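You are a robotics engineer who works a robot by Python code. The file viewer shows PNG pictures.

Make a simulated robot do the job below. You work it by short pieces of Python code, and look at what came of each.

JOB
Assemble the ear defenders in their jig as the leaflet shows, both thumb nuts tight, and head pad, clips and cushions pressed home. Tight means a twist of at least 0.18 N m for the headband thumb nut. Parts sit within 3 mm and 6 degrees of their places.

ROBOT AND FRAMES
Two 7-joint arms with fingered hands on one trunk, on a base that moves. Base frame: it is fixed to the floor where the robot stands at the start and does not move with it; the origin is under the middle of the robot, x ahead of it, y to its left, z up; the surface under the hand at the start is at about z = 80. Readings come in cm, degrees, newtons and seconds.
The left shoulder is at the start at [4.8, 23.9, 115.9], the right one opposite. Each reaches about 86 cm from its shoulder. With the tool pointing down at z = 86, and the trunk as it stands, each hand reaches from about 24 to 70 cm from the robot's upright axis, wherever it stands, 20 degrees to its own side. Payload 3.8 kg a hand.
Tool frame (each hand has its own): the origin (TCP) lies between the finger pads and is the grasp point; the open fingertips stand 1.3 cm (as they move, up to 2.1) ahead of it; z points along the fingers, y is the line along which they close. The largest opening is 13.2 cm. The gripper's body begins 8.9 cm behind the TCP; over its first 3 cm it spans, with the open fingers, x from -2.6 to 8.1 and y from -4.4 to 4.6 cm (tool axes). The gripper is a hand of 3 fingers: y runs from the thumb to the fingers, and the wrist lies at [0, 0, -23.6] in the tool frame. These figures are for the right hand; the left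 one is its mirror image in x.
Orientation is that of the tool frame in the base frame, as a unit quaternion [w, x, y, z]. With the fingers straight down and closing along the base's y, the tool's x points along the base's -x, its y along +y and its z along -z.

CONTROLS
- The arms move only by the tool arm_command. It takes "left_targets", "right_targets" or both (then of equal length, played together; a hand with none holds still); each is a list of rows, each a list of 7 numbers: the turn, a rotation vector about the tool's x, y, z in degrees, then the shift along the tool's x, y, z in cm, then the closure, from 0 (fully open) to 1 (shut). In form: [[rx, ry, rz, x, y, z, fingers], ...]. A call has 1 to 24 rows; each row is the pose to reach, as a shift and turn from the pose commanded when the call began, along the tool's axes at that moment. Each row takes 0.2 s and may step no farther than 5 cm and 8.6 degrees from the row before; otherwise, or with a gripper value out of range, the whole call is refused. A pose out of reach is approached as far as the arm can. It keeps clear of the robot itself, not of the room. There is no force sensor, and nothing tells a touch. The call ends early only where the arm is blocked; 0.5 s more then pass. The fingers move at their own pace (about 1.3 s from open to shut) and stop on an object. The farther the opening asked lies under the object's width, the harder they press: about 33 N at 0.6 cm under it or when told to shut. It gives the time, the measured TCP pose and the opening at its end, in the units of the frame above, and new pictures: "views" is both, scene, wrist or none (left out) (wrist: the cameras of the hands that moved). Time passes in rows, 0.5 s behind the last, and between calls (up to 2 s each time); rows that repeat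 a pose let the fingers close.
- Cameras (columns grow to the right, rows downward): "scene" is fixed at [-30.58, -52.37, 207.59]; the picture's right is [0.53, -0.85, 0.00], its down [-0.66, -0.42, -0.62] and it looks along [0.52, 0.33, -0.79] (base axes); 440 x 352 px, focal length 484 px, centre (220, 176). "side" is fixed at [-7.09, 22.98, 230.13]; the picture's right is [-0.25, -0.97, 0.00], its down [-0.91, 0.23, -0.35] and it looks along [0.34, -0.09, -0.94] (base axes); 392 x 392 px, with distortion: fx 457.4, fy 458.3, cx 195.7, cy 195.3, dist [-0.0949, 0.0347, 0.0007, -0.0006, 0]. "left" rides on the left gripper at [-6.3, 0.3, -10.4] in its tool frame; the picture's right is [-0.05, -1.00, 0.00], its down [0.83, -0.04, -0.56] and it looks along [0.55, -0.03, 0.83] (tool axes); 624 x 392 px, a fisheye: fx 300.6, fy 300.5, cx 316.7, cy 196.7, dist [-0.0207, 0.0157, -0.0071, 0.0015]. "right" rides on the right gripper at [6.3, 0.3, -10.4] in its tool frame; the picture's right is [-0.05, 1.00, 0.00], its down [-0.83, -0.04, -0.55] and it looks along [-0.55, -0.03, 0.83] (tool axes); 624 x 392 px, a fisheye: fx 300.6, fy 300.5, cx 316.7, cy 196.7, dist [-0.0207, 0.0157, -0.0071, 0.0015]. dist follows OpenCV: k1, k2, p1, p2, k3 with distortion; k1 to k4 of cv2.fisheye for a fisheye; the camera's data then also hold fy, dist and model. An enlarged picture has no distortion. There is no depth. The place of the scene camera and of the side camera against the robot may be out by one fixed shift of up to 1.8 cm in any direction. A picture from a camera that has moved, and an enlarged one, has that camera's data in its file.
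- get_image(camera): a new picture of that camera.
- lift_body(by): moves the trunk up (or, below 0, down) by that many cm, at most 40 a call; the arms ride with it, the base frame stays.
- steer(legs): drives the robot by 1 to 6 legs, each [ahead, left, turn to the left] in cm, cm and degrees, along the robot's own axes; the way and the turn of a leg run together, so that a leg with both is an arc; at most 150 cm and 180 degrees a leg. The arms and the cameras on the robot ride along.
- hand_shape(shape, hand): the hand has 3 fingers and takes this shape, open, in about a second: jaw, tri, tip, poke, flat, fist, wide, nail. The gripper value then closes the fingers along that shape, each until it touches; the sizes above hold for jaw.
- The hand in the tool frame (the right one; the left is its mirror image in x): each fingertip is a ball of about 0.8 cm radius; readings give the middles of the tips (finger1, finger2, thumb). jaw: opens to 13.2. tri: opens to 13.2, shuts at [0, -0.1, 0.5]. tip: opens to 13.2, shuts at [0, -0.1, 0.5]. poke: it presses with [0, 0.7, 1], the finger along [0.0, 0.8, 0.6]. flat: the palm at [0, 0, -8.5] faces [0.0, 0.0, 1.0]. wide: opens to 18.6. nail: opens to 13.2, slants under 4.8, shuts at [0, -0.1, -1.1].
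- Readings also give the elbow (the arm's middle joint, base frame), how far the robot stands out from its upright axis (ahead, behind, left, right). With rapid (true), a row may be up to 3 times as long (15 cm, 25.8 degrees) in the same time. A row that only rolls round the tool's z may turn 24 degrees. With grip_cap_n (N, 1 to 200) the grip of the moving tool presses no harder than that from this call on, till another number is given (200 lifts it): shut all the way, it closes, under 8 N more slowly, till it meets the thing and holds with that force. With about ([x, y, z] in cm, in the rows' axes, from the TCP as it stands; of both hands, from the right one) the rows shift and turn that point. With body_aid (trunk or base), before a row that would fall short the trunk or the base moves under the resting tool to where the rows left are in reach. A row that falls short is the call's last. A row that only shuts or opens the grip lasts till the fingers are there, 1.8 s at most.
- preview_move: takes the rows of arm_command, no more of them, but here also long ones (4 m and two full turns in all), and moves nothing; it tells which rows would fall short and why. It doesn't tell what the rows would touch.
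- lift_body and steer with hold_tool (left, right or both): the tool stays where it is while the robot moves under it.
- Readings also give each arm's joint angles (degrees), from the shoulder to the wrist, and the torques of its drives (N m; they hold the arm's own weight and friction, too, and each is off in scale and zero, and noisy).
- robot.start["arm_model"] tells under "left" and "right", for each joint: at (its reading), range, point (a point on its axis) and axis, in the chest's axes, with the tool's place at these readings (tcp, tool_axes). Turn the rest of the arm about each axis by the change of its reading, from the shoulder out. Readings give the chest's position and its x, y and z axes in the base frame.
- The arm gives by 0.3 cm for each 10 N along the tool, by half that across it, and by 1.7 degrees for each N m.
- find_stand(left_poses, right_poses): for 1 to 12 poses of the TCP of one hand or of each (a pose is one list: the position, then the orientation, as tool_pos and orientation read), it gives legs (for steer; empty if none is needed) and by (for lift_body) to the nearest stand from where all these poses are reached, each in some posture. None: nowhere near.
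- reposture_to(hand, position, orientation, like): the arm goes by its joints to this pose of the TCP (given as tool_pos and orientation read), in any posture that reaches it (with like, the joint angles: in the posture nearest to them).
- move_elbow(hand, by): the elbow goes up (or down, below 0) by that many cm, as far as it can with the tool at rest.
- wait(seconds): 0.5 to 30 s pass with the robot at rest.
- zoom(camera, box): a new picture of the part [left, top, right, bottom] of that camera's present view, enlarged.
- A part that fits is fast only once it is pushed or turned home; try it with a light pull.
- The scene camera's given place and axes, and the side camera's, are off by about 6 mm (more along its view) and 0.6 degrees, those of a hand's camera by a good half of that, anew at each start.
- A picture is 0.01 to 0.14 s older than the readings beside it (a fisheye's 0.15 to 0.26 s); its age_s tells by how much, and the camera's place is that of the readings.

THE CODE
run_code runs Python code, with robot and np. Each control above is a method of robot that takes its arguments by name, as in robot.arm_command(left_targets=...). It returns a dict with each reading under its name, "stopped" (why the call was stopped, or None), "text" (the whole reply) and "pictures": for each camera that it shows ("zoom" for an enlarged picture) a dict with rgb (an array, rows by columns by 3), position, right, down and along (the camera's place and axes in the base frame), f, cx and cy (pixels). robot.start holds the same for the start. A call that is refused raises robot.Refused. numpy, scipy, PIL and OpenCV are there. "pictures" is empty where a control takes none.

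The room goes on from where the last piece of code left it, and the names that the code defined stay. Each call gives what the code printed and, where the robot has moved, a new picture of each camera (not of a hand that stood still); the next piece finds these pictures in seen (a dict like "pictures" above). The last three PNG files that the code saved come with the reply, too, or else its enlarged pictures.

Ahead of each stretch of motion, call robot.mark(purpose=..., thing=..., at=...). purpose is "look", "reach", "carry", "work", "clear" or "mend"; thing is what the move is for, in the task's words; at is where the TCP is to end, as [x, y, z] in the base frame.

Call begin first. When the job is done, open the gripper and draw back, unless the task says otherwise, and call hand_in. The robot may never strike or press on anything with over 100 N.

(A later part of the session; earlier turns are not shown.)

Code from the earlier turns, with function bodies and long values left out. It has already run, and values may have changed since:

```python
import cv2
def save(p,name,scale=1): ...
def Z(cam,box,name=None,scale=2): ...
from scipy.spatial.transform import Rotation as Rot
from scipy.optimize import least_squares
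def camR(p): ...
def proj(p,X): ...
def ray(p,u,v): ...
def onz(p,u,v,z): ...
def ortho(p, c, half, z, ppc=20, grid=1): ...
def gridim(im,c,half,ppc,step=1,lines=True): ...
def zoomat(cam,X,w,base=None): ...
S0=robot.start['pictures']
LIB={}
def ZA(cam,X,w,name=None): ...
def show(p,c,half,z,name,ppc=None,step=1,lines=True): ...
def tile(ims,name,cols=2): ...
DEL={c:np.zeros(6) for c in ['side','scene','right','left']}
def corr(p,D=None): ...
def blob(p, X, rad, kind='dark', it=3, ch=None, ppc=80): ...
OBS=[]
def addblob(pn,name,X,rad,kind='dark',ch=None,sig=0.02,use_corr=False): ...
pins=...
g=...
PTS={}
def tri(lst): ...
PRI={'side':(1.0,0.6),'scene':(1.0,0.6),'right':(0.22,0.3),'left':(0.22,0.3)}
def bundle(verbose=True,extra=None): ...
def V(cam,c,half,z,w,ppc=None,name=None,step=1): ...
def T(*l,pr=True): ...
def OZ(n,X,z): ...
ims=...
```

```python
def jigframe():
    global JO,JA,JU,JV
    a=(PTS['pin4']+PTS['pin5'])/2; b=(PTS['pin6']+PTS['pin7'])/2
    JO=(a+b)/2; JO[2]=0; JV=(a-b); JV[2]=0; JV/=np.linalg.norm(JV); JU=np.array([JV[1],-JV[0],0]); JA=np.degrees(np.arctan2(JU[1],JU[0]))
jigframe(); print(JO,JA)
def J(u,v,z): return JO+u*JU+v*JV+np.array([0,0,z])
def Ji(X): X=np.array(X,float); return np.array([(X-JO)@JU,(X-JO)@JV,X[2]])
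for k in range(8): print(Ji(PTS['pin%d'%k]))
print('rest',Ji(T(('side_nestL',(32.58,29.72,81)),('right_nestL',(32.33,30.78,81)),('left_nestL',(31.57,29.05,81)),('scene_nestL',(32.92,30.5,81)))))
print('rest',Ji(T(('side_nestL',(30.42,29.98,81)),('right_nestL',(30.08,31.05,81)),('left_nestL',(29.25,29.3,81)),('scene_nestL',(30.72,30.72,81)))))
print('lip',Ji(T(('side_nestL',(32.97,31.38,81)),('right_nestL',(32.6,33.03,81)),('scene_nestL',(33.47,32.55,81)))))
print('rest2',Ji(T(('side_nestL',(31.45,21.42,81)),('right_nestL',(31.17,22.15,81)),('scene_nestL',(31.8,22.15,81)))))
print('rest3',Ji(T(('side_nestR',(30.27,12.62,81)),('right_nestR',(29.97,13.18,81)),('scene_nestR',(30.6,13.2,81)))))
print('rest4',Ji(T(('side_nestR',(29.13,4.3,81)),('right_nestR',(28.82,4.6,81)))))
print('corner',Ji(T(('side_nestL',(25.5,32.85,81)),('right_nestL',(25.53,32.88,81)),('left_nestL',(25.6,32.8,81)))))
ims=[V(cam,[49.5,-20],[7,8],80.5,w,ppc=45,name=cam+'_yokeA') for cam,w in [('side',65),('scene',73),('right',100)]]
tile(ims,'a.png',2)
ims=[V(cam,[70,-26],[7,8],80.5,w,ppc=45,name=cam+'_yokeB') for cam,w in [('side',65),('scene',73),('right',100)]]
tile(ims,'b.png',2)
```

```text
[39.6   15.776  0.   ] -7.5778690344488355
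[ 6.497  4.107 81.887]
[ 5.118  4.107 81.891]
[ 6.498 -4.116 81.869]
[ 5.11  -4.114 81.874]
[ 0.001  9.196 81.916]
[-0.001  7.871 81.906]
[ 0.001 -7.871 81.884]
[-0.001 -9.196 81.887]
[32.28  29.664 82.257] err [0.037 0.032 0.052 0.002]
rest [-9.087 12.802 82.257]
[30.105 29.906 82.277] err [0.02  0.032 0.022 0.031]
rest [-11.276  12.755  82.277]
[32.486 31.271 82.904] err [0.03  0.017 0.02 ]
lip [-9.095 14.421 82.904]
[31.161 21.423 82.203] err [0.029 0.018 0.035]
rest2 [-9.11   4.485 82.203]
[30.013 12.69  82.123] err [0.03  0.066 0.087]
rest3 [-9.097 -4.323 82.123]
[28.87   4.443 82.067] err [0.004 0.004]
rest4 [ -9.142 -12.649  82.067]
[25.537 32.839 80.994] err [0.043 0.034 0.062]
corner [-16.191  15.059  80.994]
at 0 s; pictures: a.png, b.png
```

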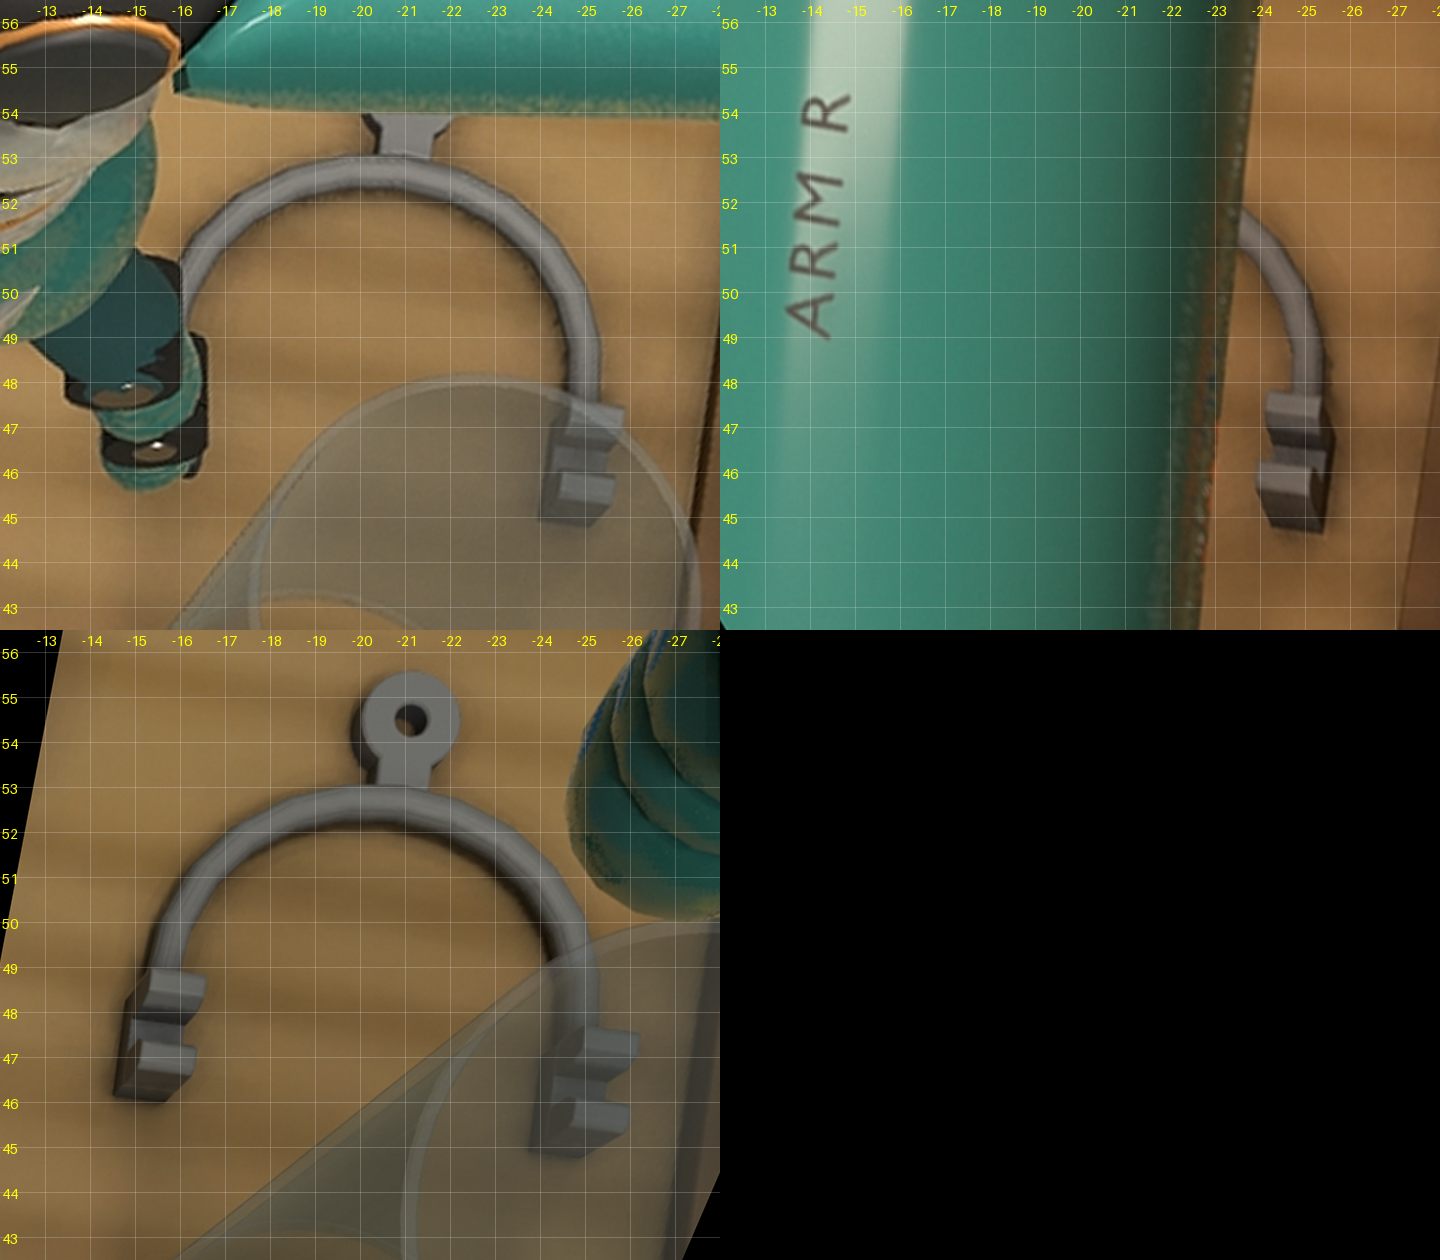

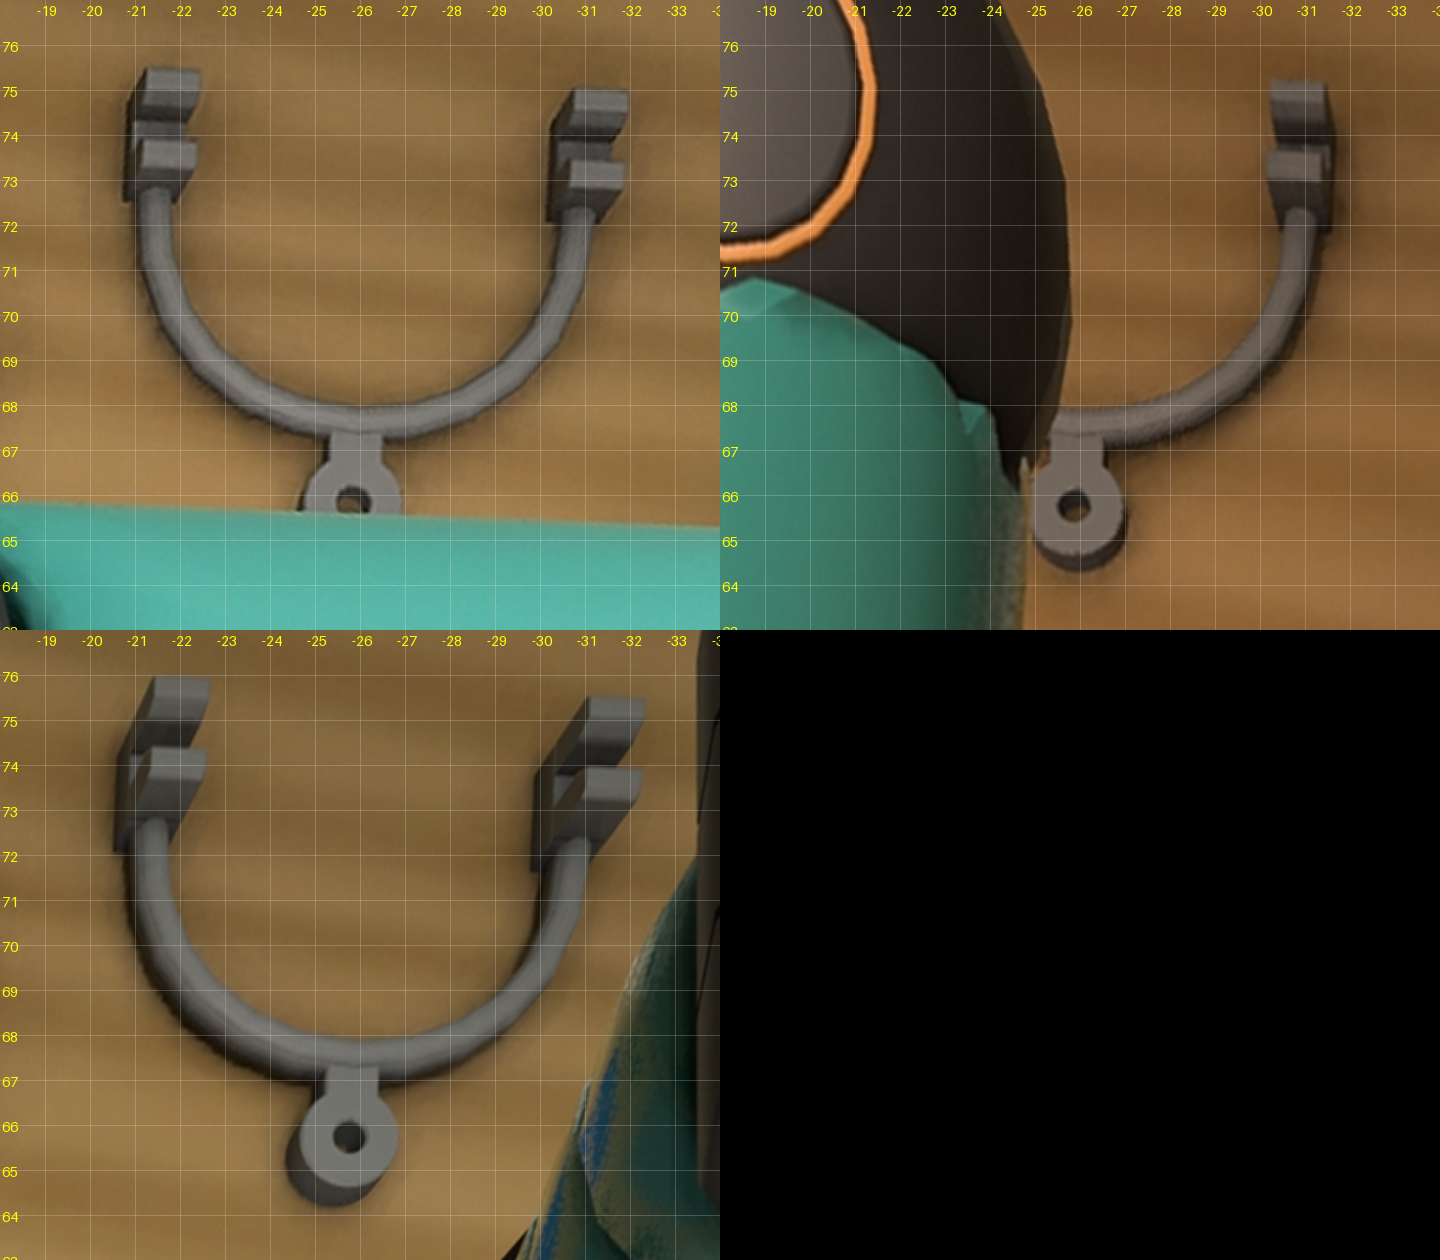

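```python
ims=[V(cam,[26,-22.5],[7,7],83,w,ppc=42,name=cam+'_cupA') for cam,w in [('side',65),('scene',73),('right',110)]]
ims+=[V(cam,[32,-41],[7,7],83,w,ppc=42,name=cam+'_cupB') for cam,w in [('side',65),('scene',73),('right',90)]]
tile(ims,'a.png',3)
ims=[V(cam,[64,48],[12,7],80.8,w,ppc=36,name=cam+'_disc') for cam,w in [('side',75),('scene',73),('right',90)]]
tile(ims,'b.png',3)
ims=[V(cam,[33,40],[6,6],81.4,w,ppc=36,name=cam+'_foamA') for cam,w in [('side',65),('scene',73),('left',130)]]
ims+=[V(cam,[37,-7],[6.5,6],81.4,w,ppc=36,name=cam+'_cushA') for cam,w in [('side',65),('right',100),('scene',73)]]
tile(ims,'c.png',3)
```

```text
at 0 s; pictures: a.png, b.png, c.png
```

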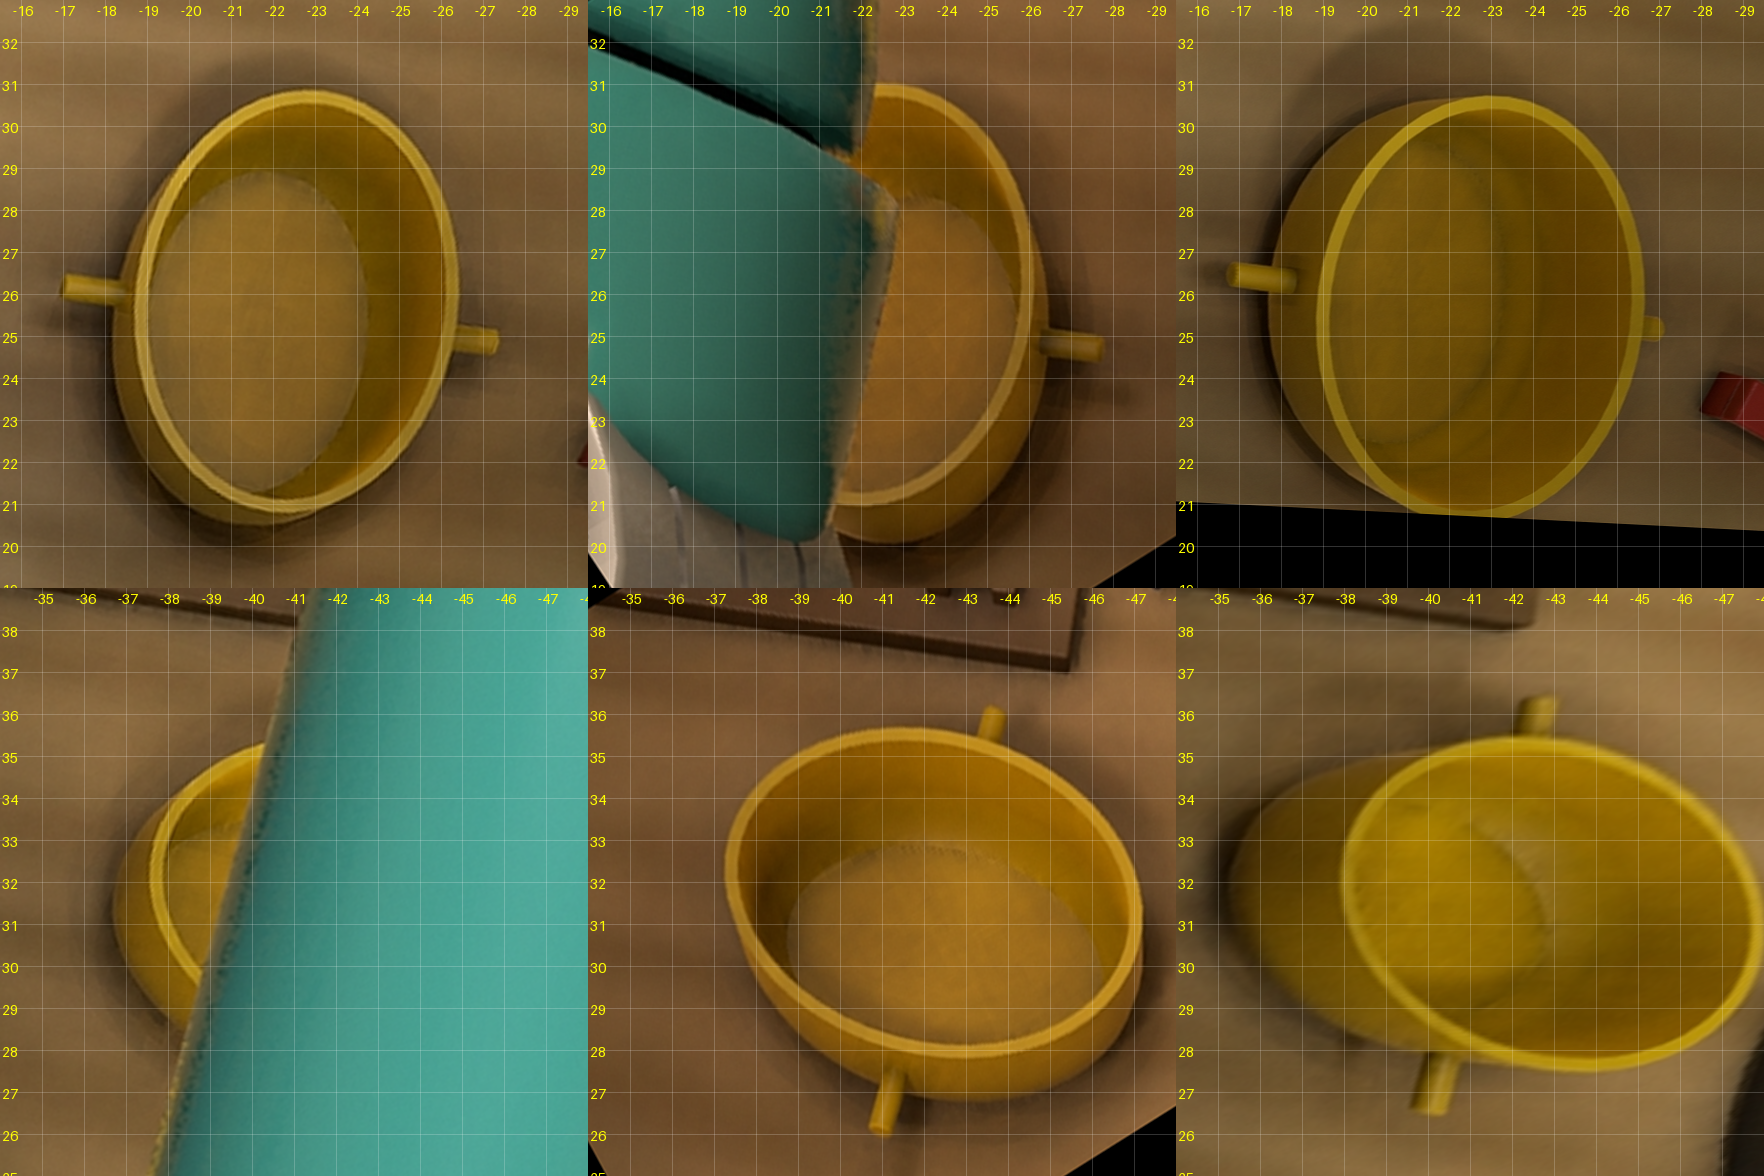

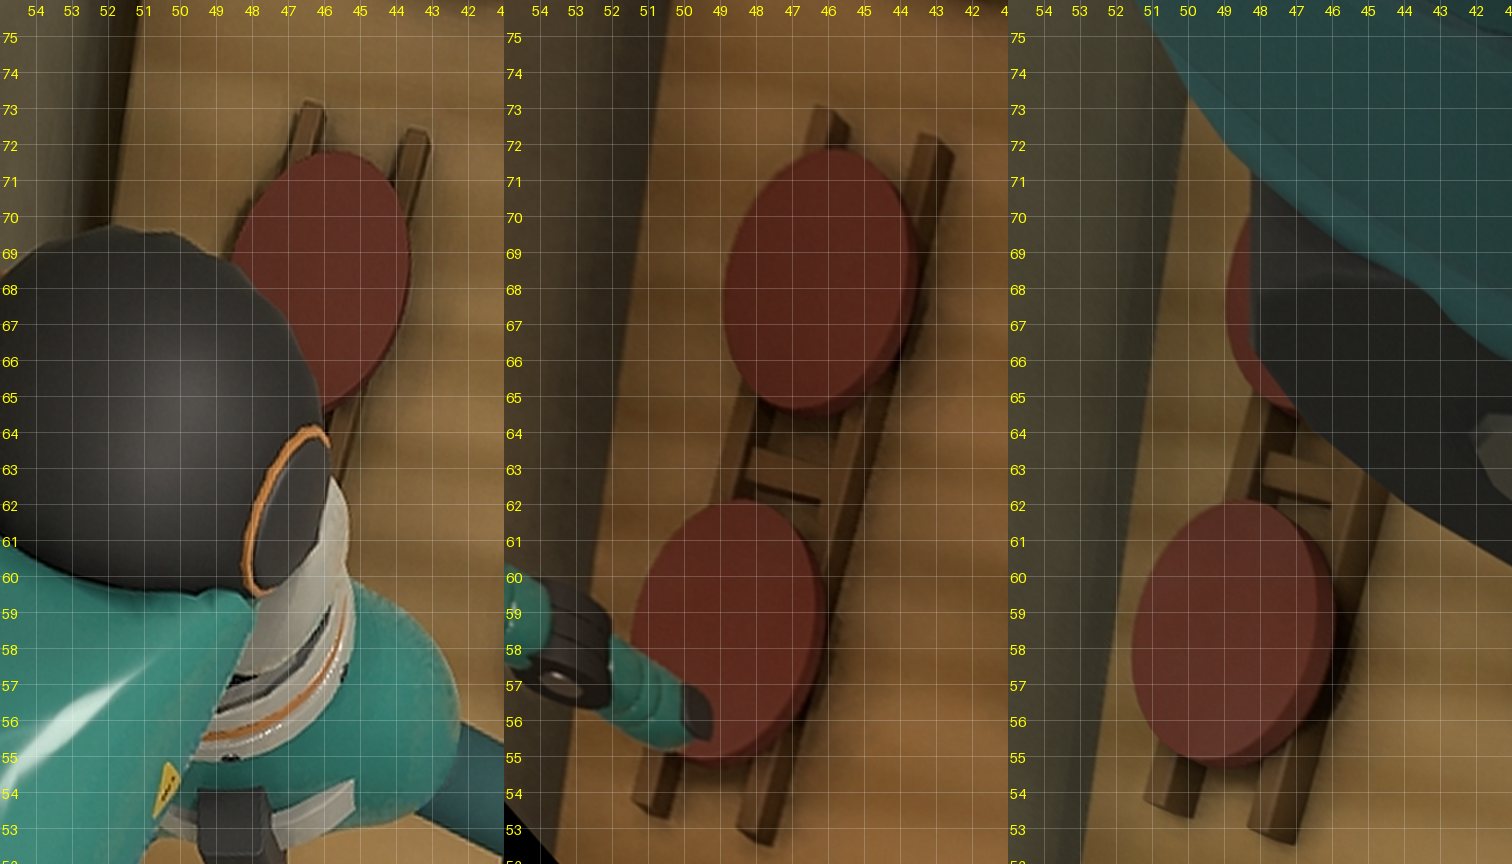

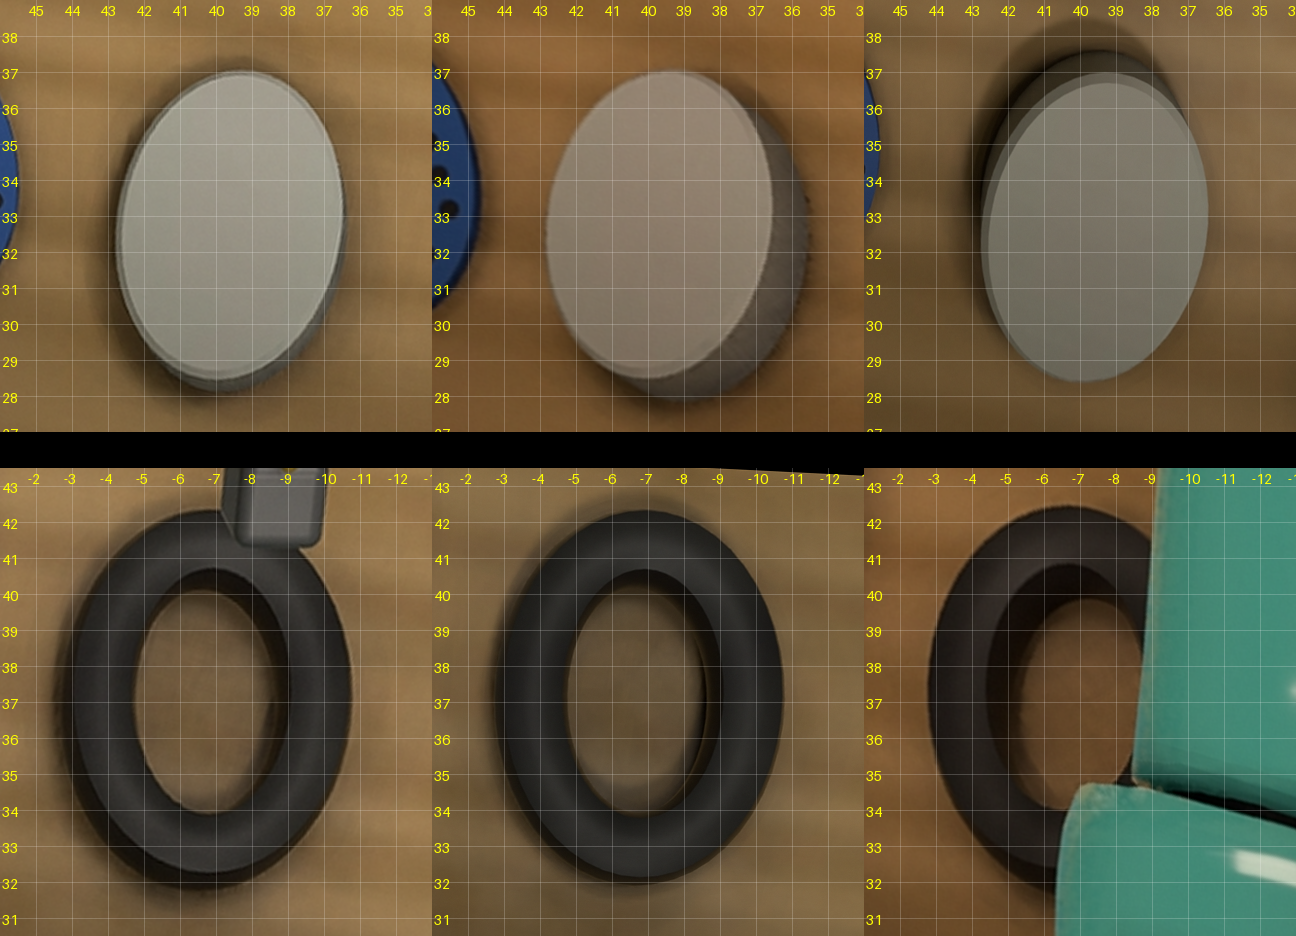

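```python
for k in S0: S0[k]['cam']=k
show(corr(S0['side']),[30,40],[70,50],0,'a.png',ppc=7,step=5)
show(corr(S0['left']),[10,40],[70,50],0,'b.png',ppc=7,step=5)
p=ZA('scene',[43,42.7,108],90); p2=ZA('scene',[37,-1,115],90)
tile([cv2.resize(p['rgb'],None,fx=2,fy=2,interpolation=cv2.INTER_CUBIC),cv2.resize(p2['rgb'],None,fx=2,fy=2,interpolation=cv2.INTER_CUBIC)],'c.png')
```

```text
at 0 s; pictures: a.png, b.png, c.png
```

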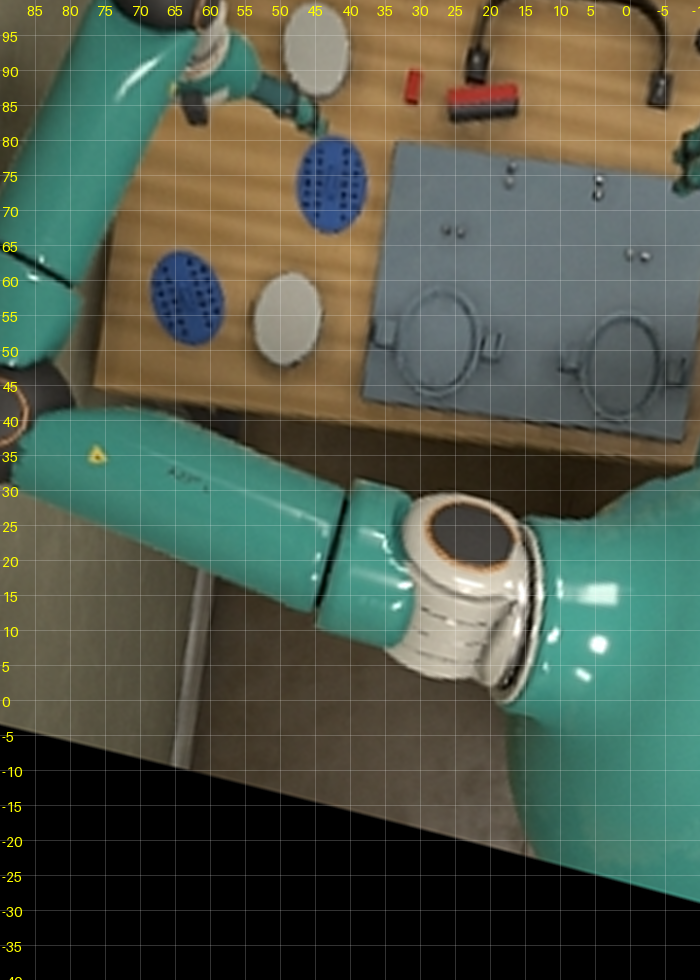

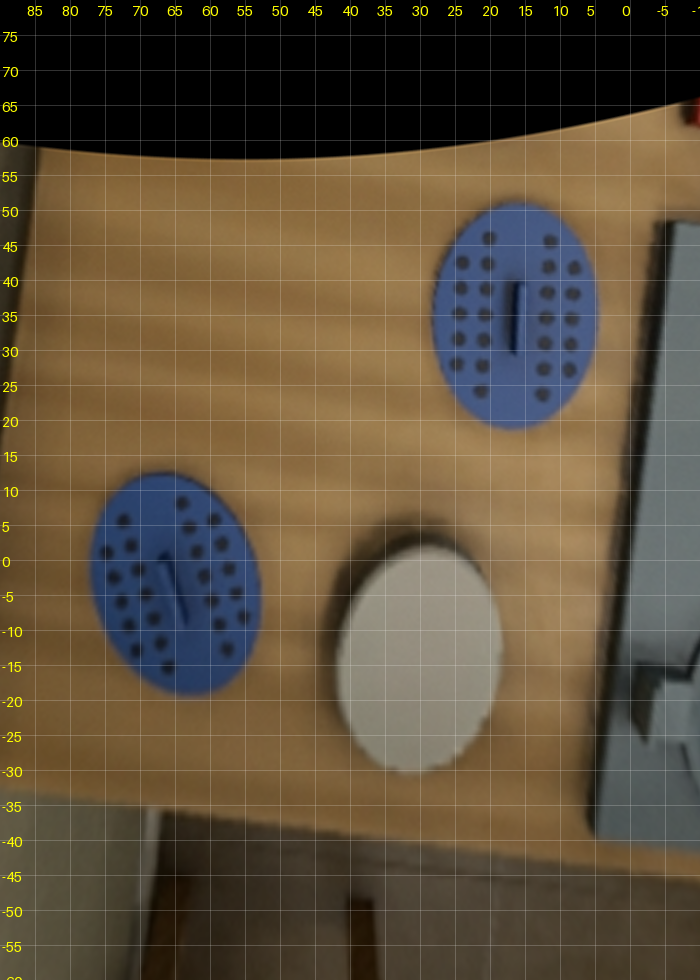

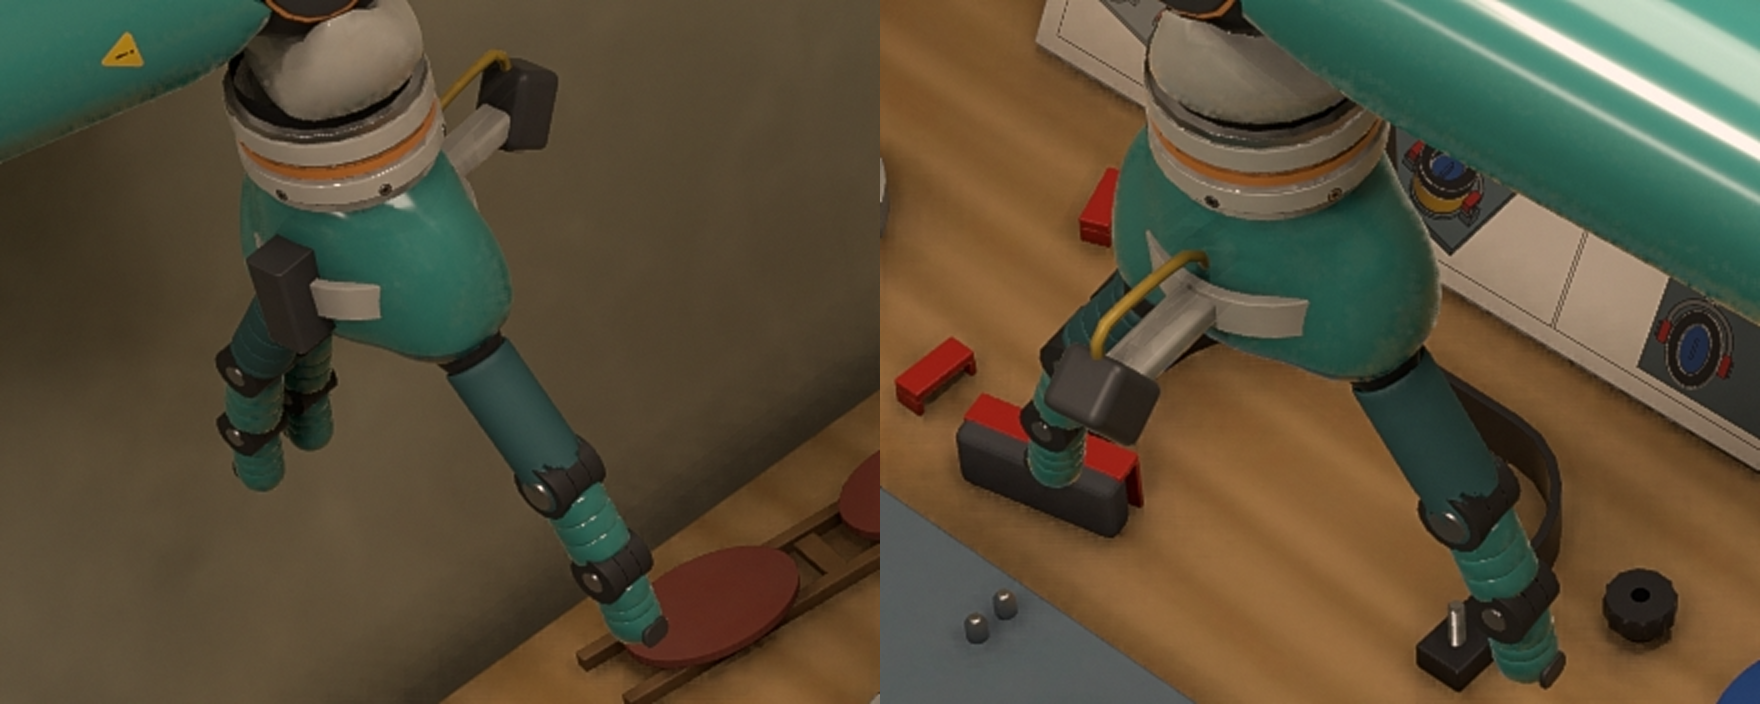

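```python
def Rdown(yaw,tilt=0,tdir=0):
    # tool pointing down; yaw=0: tool y along +y ; tilt: fingers lean toward azimuth tdir
    R=Rot.from_euler('z',yaw,degrees=True)*Rot.from_matrix(np.array([[-1,0,0],[0,1,0],[0,0,-1.]]))
    if tilt: a=np.radians(tdir); R=Rot.from_rotvec(np.radians(tilt)*np.array([np.sin(a),-np.cos(a),0]))*R
    return R
def Q(R): q=R.as_quat(); return [float(q[3]),float(q[0]),float(q[1]),float(q[2])]
def RQ(q): return Rot.from_quat([q[1],q[2],q[3],q[0]])
def pose(X,R): return [float(v) for v in X]+Q(R)
for nm,h,X,yaw in [('band','left',[63.2,13,82],-97.6),('band','left',[63.2,13,82],82.4),('band','right',[63.2,13,82],82.4),('disc2','left',[68.3,46.3,81.3],-105),('cushB','left',[82,42.5,81.5],-90),('clip far','right',[72,-47,81.3],0),('yokeB','right',[66,-26,81],0),('clipL','right',[31.3,30.3,84.5],82.4),('clip near','right',[22.5,-31.5,81.3],0),('cupA','right',[26,-22.5,83],82)]:
    r=robot.find_stand(**{h+'_poses':[pose(X,Rdown(yaw))]}); print(nm,h,r['text'])
r=robot.preview_move(left_targets=[[0,0,-97.6,-20,-29.7,18,0]]); print(r)
p=ZA('left',[10,5,40],260); save(p,'a.png',1.5)
```

```text
band left legs: [[7.5, 0.0, 0.0]]
by: -10.0
band left legs: [[7.5, 0.0, 0.0]]
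by: -10.0
band right legs: [[15.0, 15.0, 0.0]]
by: 0.0
disc2 left legs: [[15.0, 15.0, 0.0]]
by: 0.0
cushB left legs: [[15.0, 22.5, 0.0], [0.0, 0.0, -30.0]]
by: 0.0
clip far right legs: [[7.5, -22.5, 0.0], [0.0, 0.0, 30.0]]
by: 0.0
yokeB right legs: [[7.5, 0.0, 0.0]]
by: -10.0
clipL right legs: [[0.0, 15.0, 0.0]]
by: 0.0
clip near right legs: []
by: 0.0
cupA right legs: []
by: 0.0
{'stopped': None, 'text': 'every row is in reach\nleft fingertips at the last pose, as now bent (base frame): [[55.9, 13.2, 81.9], [56.2, 10.8, 81.9], [70.8, 14.0, 82.0]]', 'every row is in reach': '', 'left fingertips at the last pose, as now bent (base frame)': [[55.9, 13.2, 81.9], [56.2, 10.8, 81.9], [70.8, 14.0, 82.0]], 'pictures': {}}
at 0 s; pictures: scene, side, a.png
```

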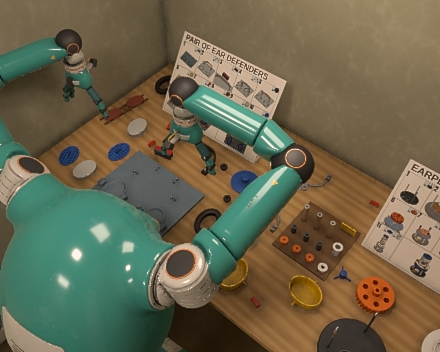

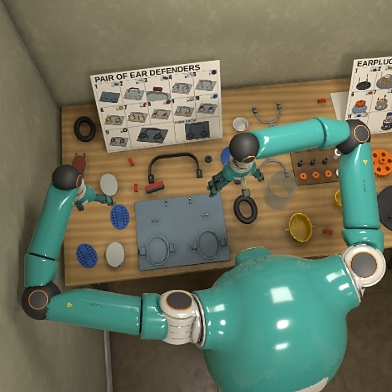

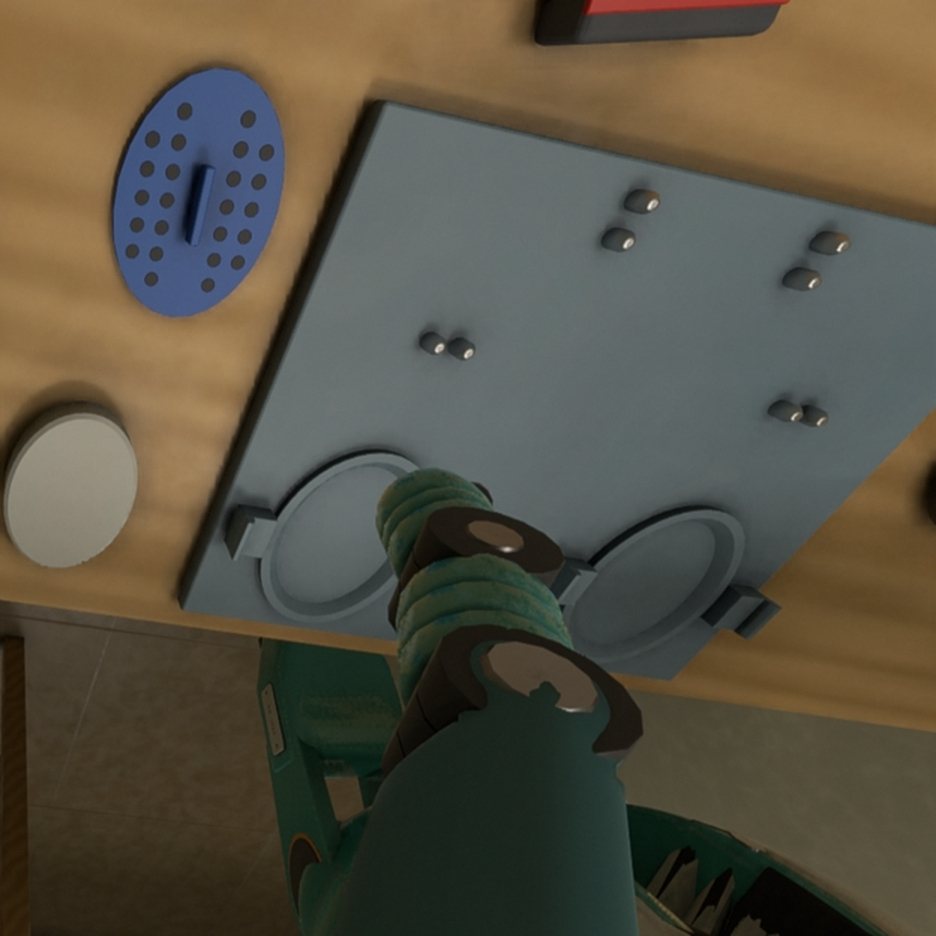

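```python
p=Z('left',[380,200,624,392],'a.png',1.6)
p=Z('side',[190,230,330,370],'b.png',2)
AM=robot.start['arm_model']
def FKc(h,q):
    m=AM[h]; R=np.eye(3); t=np.zeros(3); pts=[];axs=[]
    for i in range(7):
        a=np.array(m['axis'][i]); a=a/np.linalg.norm(a); P=np.array(m['point'][i])
        pts.append(R@P+t); axs.append(R@a)
        Ri=Rot.from_rotvec(np.radians(q[i]-m['at'][i])*a).as_matrix()
        t=R@(P-Ri@P)+t; R=R@Ri
    return R@np.array(m['tcp'])+t, R@np.array(m['tool_axes']).T, np.array(pts), np.array(axs)
ST=dict(robot.start)
def FK(h,q,st=None):
    st=st or ST; C=np.array(st['chest axes']).T; c=np.array(st['chest position'])
    X,R,P,A=FKc(h,q); return C@X+c,C@R,P@C.T+c,A@C.T
for h in ['left','right']:
    X,R,P,A=FK(h,ST[h+'_joint angles']); print(X,R,P,sep='\n')
```

```text
[ 43.305  42.628 100.489]
[[-1.  0. -0.]
 [ 0.  1. -0.]
 [ 0. -0. -1.]]
[[  2.625  17.34  115.303]
 [  4.744  23.87  115.977]
 [  7.213  33.12  117.345]
 [ 15.797  53.901 120.902]
 [ 25.506  52.065 122.255]
 [ 43.316  42.625 124.121]
 [ 43.31   42.628 118.622]]
[ 37.138  -0.914 107.722]
[[-1.     0.     0.   ]
 [ 0.     1.     0.001]
 [-0.     0.001 -1.   ]]
[[  2.625 -17.44  115.303]
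 [  5.135 -23.51  117.427]
 [ 14.117 -26.358 119.593]
 [ 35.784 -30.223 125.396]
 [ 38.14  -20.852 127.881]
 [ 37.137  -0.944 131.359]
 [ 37.138  -0.939 125.86 ]]
at 0 s; pictures: a.png, b.png
```

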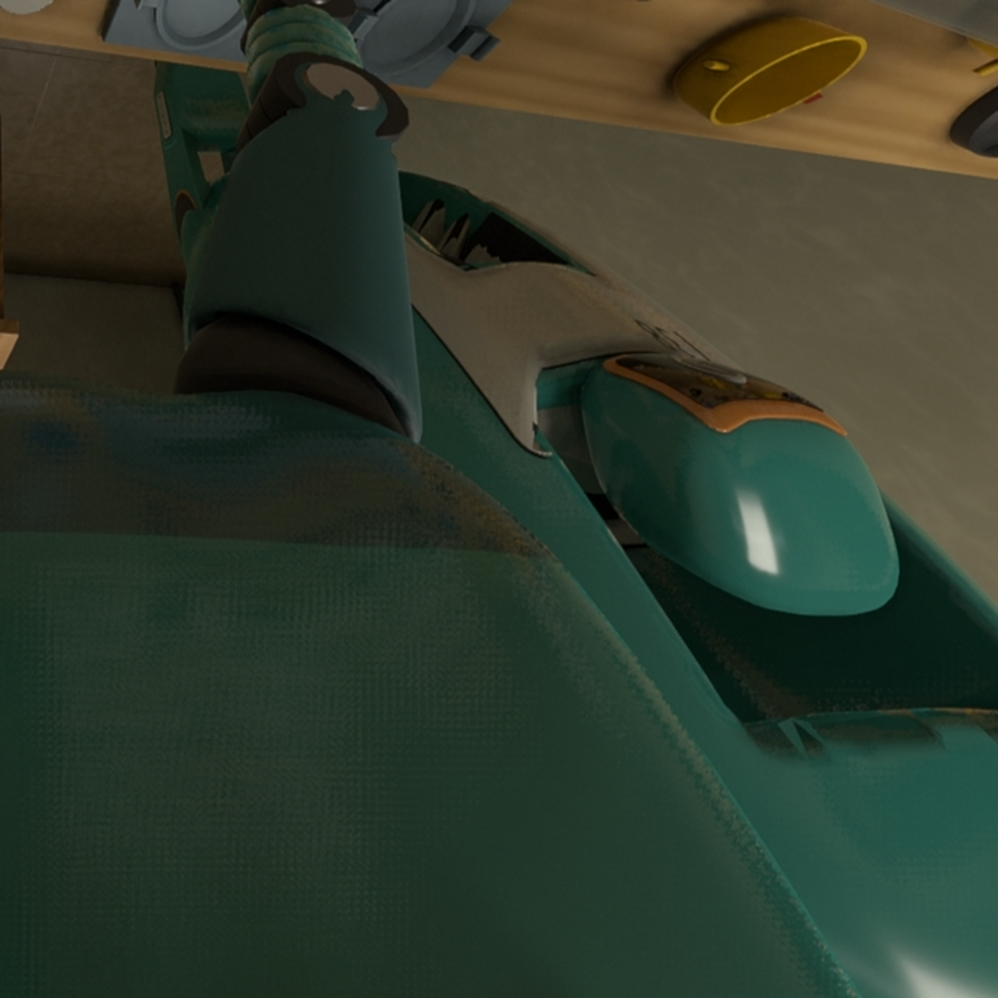

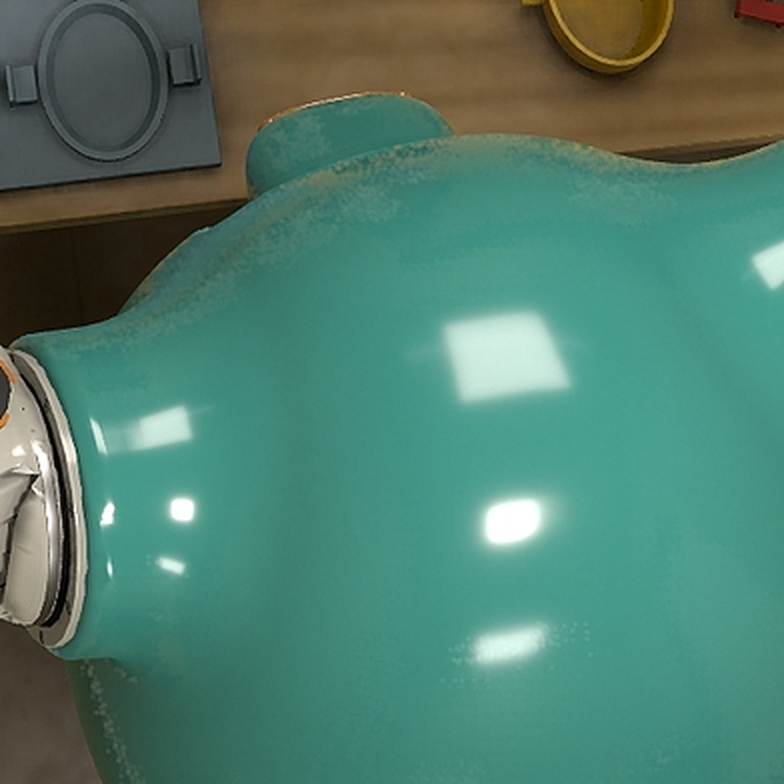

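```python
p=Z('left',[380,200,624,392]); p['cam']='left'; p=corr(p)
for nm,(u,v),y in [('low',(400,172),-5),('low2',(470,190),-5),('low3',(590,272),-5),('white',(470,266),0),('white2',(540,455),10),('white3',(680,335),0),('belly lo',(610,360),4),('belly up',(725,432),4),('belly top',(880,610),0)]:
    d=ray(p,u/1.6,v/1.6); print(nm,p['position']+d*(y-p['position'][1])/d[1])
def IK(h,X,R,q0,st=None,w=1e-2,pref=None):
    lo=np.array(AM[h]['range'])[:,0]; hi=np.array(AM[h]['range'])[:,1]; Rm=R.as_matrix()
    def f(q):
        x,r,P,A=FK(h,q,st)
        e=[x-X,np.degrees(Rot.from_matrix(r@Rm.T).as_rotvec())*0.5,w*(q-q0)*0.1]
        if pref: e.append(pref(q,P))
        return np.concatenate(e)
    s=least_squares(f,np.clip(q0,lo+1,hi-1),bounds=(lo,hi))
    return s.x,np.linalg.norm(s.fun[:6])
def track(h,poses,q0,st=None,n=10):
    x,r,P,A=FK(h,q0,st); X0=x; R0=Rot.from_matrix(r); q=np.array(q0,float)
    for X,R in poses:
        X=np.array(X,float); rv=(R*R0.inv()).as_rotvec()
        for s in np.linspace(0,1,n+1)[1:]:
            q,e=IK(h,X0+(X-X0)*s,Rot.from_rotvec(rv*s)*R0,q,st)
        P=FK(h,q,st)[2]; print(X,'q',np.round(q),'err %.2f'%e,'elbow',np.round(P[3],1),'v %.1f'%Ji(P[3])[1]); X0,R0=X,R
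    return q
qL=np.array(ST['left_joint angles']); qR=np.array(ST['right_joint angles'])
track('left',[([63.2,13,90],Rdown(-97.6)),([63.2,13,82],Rdown(-97.6)),([45.4,15,83],Rdown(-97.6))],qL)
track('left',[([63.2,13,90],Rdown(82.4)),([63.2,13,82],Rdown(82.4)),([45.4,15,83],Rdown(82.4))],qL)
track('right',[([54.5,-21,90],Rdown(-7.6)),([54.5,-21,81],Rdown(-7.6)),([38.3,24.6,84],Rdown(-7.6))],qR)
```

```text
low [ 6.096 -5.    78.095]
low2 [11.188 -5.    83.728]
low3 [14.021 -5.    92.656]
white [ 9.965  0.    90.326]
white2 [ 14.496  10.    103.206]
white3 [18.987  0.    98.779]
belly lo [17.383  4.    99.56 ]
belly up [ 19.607   4.    103.362]
belly top [ 15.809   0.    108.662]
[63.2 13.  90. ] q [  93.   31.  -61.   48. -102.   92. -153.] err 0.00 elbow [ 37.1  27.5 113.2] v 11.3
[63.2 13.  82. ] q [  88.   26.  -63.   41. -104.   84. -156.] err 0.00 elbow [ 36.5  26.  109.4] v 9.8
[45.4 15.  83. ] q [  73.   52.  -62.  105. -105.   89. -121.] err 0.00 elbow [ 30.9  41.1 107.7] v 24.0
[63.2 13.  90. ] q [  92.   30.  -58.   48. -105.   93.   27.] err 0.00 elbow [ 37.   27.4 112.6] v 11.2
[63.2 13.  82. ] q [  87.   26.  -60.   41. -107.   86.   24.] err 0.00 elbow [ 36.4  25.9 108.9] v 9.6
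[45.4 15.  83. ] q [  71.   50.  -58.  105. -108.   93.   58.] err 0.00 elbow [ 30.5  40.9 106.2] v 23.7
[ 54.5 -21.   90. ] q [ 89.  57. -71.  85.  89. -86. -34.] err 0.00 elbow [ 32.4 -41.1 115.8] v -57.3
[ 54.5 -21.   81. ] q [ 82.  52. -74.  81.  84. -78. -36.] err 0.00 elbow [ 32.5 -40.1 111.3] v -56.3
[38.3 24.6 84. ] q [102. -13. -75.  47.  81. -84.  -3.] err 0.00 elbow [ 30.2  -4.  111.1] v -20.8
at 0 s; pictures: 152_zoom.png
```

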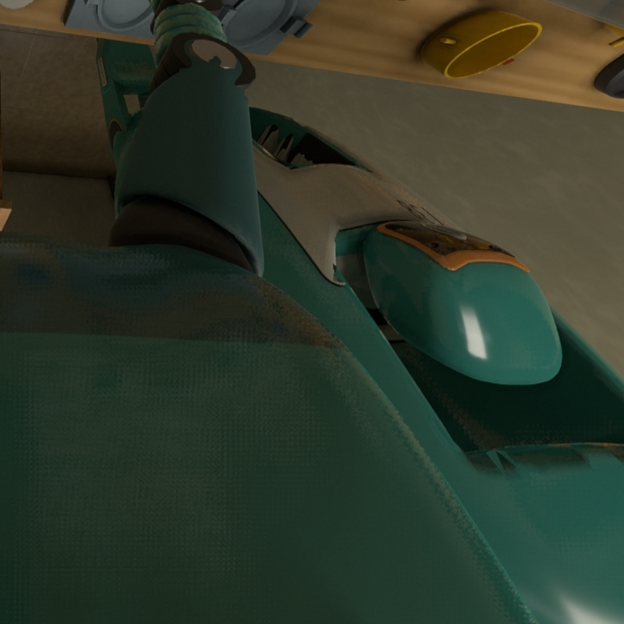

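```python
CMD={h:(np.array(ST[h+'_tool_pos']),RQ(ST[h+'_orientation'])) for h in ['left','right']}
def rowof(h,X,R,g,ref=None):
    X0,R0=ref or CMD[h]
    return [float(v) for v in np.r_[np.degrees((R0.inv()*R).as_rotvec()),R0.inv().apply(np.array(X,float)-X0),g]]
def PV(h,*poses):
    r=robot.preview_move(**{h+'_targets':[rowof(h,X,R,0) for X,R in poses]}); print(h,poses[-1][0],'->',r['text'].split('\n'+h+' fingertips')[0]); return r
PV('left',([68.3,46.3,81.3],Rdown(-15)))
PV('left',([68.3,46.3,81.3],Rdown(-15,20,20)))
PV('left',([58.5,49,81.3],Rdown(-15)))
PV('left',([82,42.5,81.5],Rdown(0)))
PV('left',([78,42.5,81.5],Rdown(0,30,10)))
PV('left',([82,42.5,81.5],Rdown(0,45,10)))
PV('left',([64.5,28.3,81.3],Rdown(-70)))
PV('right',([72,-47,81.3],Rdown(0)))
PV('right',([72,-47,81.3],Rdown(0,30,-15)))
PV('right',([66,-26,81.3],Rdown(0)))
PV('right',([58.5,0.7,81.3],Rdown(0)))
PV('right',([31.3,30.3,84.5],Rdown(82)))
PV('right',([28.4,8.6,84.5],Rdown(-7)))
PV('left',([28.4,8.6,84.5],Rdown(-7)))
PV('left',([30.6,25.6,84.5],Rdown(-7)));
```

```text
left [68.3, 46.3, 81.3] -> left hand would fall short: row 1 (row 1: the arm is stretched; short by 7.2 cm and 3.0 degrees; the last pose is in reach with the trunk moved by -20.0 cm; with body_aid the robot looks for a place from which the rows are in reach)
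left [68.3, 46.3, 81.3] -> every row is in reach
left [58.5, 49, 81.3] -> every row is in reach
left [82, 42.5, 81.5] -> left hand would fall short: row 1 (row 1: the arm is stretched; short by 20.0 cm and 0.0 degrees; no clear posture reaches the last pose from here; it does with the base 20.0 cm ahead and 0.0 to the left and the trunk moved by -15.0; with body_aid the robot looks for a place from which the rows are in reach)
left [78, 42.5, 81.5] -> left hand would fall short: row 1 (row 1: the arm is stretched; short by 4.2 cm and 3.0 degrees; the last pose is in reach with the trunk moved by -5.0 cm; with body_aid the robot looks for a place from which the rows are in reach)
left [82, 42.5, 81.5] -> left hand would fall short: row 1 (row 1: the arm is stretched; short by 3.9 cm and 4.0 degrees; the last pose is in reach with the trunk moved by -15.0 cm; with body_aid the robot looks for a place from which the rows are in reach)
left [64.5, 28.3, 81.3] -> every row is in reach
right [72, -47, 81.3] -> right hand would fall short: row 1 (row 1: the arm is stretched; short by 12.3 cm and 0.0 degrees; no clear posture reaches the last pose from here; it does with the base 10.0 cm ahead and 0.0 to the left and the trunk moved by -15.0; with body_aid the robot looks for a place from which the rows are in reach)
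right [72, -47, 81.3] -> every row is in reach
right [66, -26, 81.3] -> every row is in reach
right [58.5, 0.7, 81.3] -> every row is in reach
right [31.3, 30.3, 84.5] -> every row is in reach
right [28.4, 8.6, 84.5] -> every row is in reach
left [28.4, 8.6, 84.5] -> every row is in reach
left [30.6, 25.6, 84.5] -> every row is in reach
at 0 s; pictures: scene, side
```

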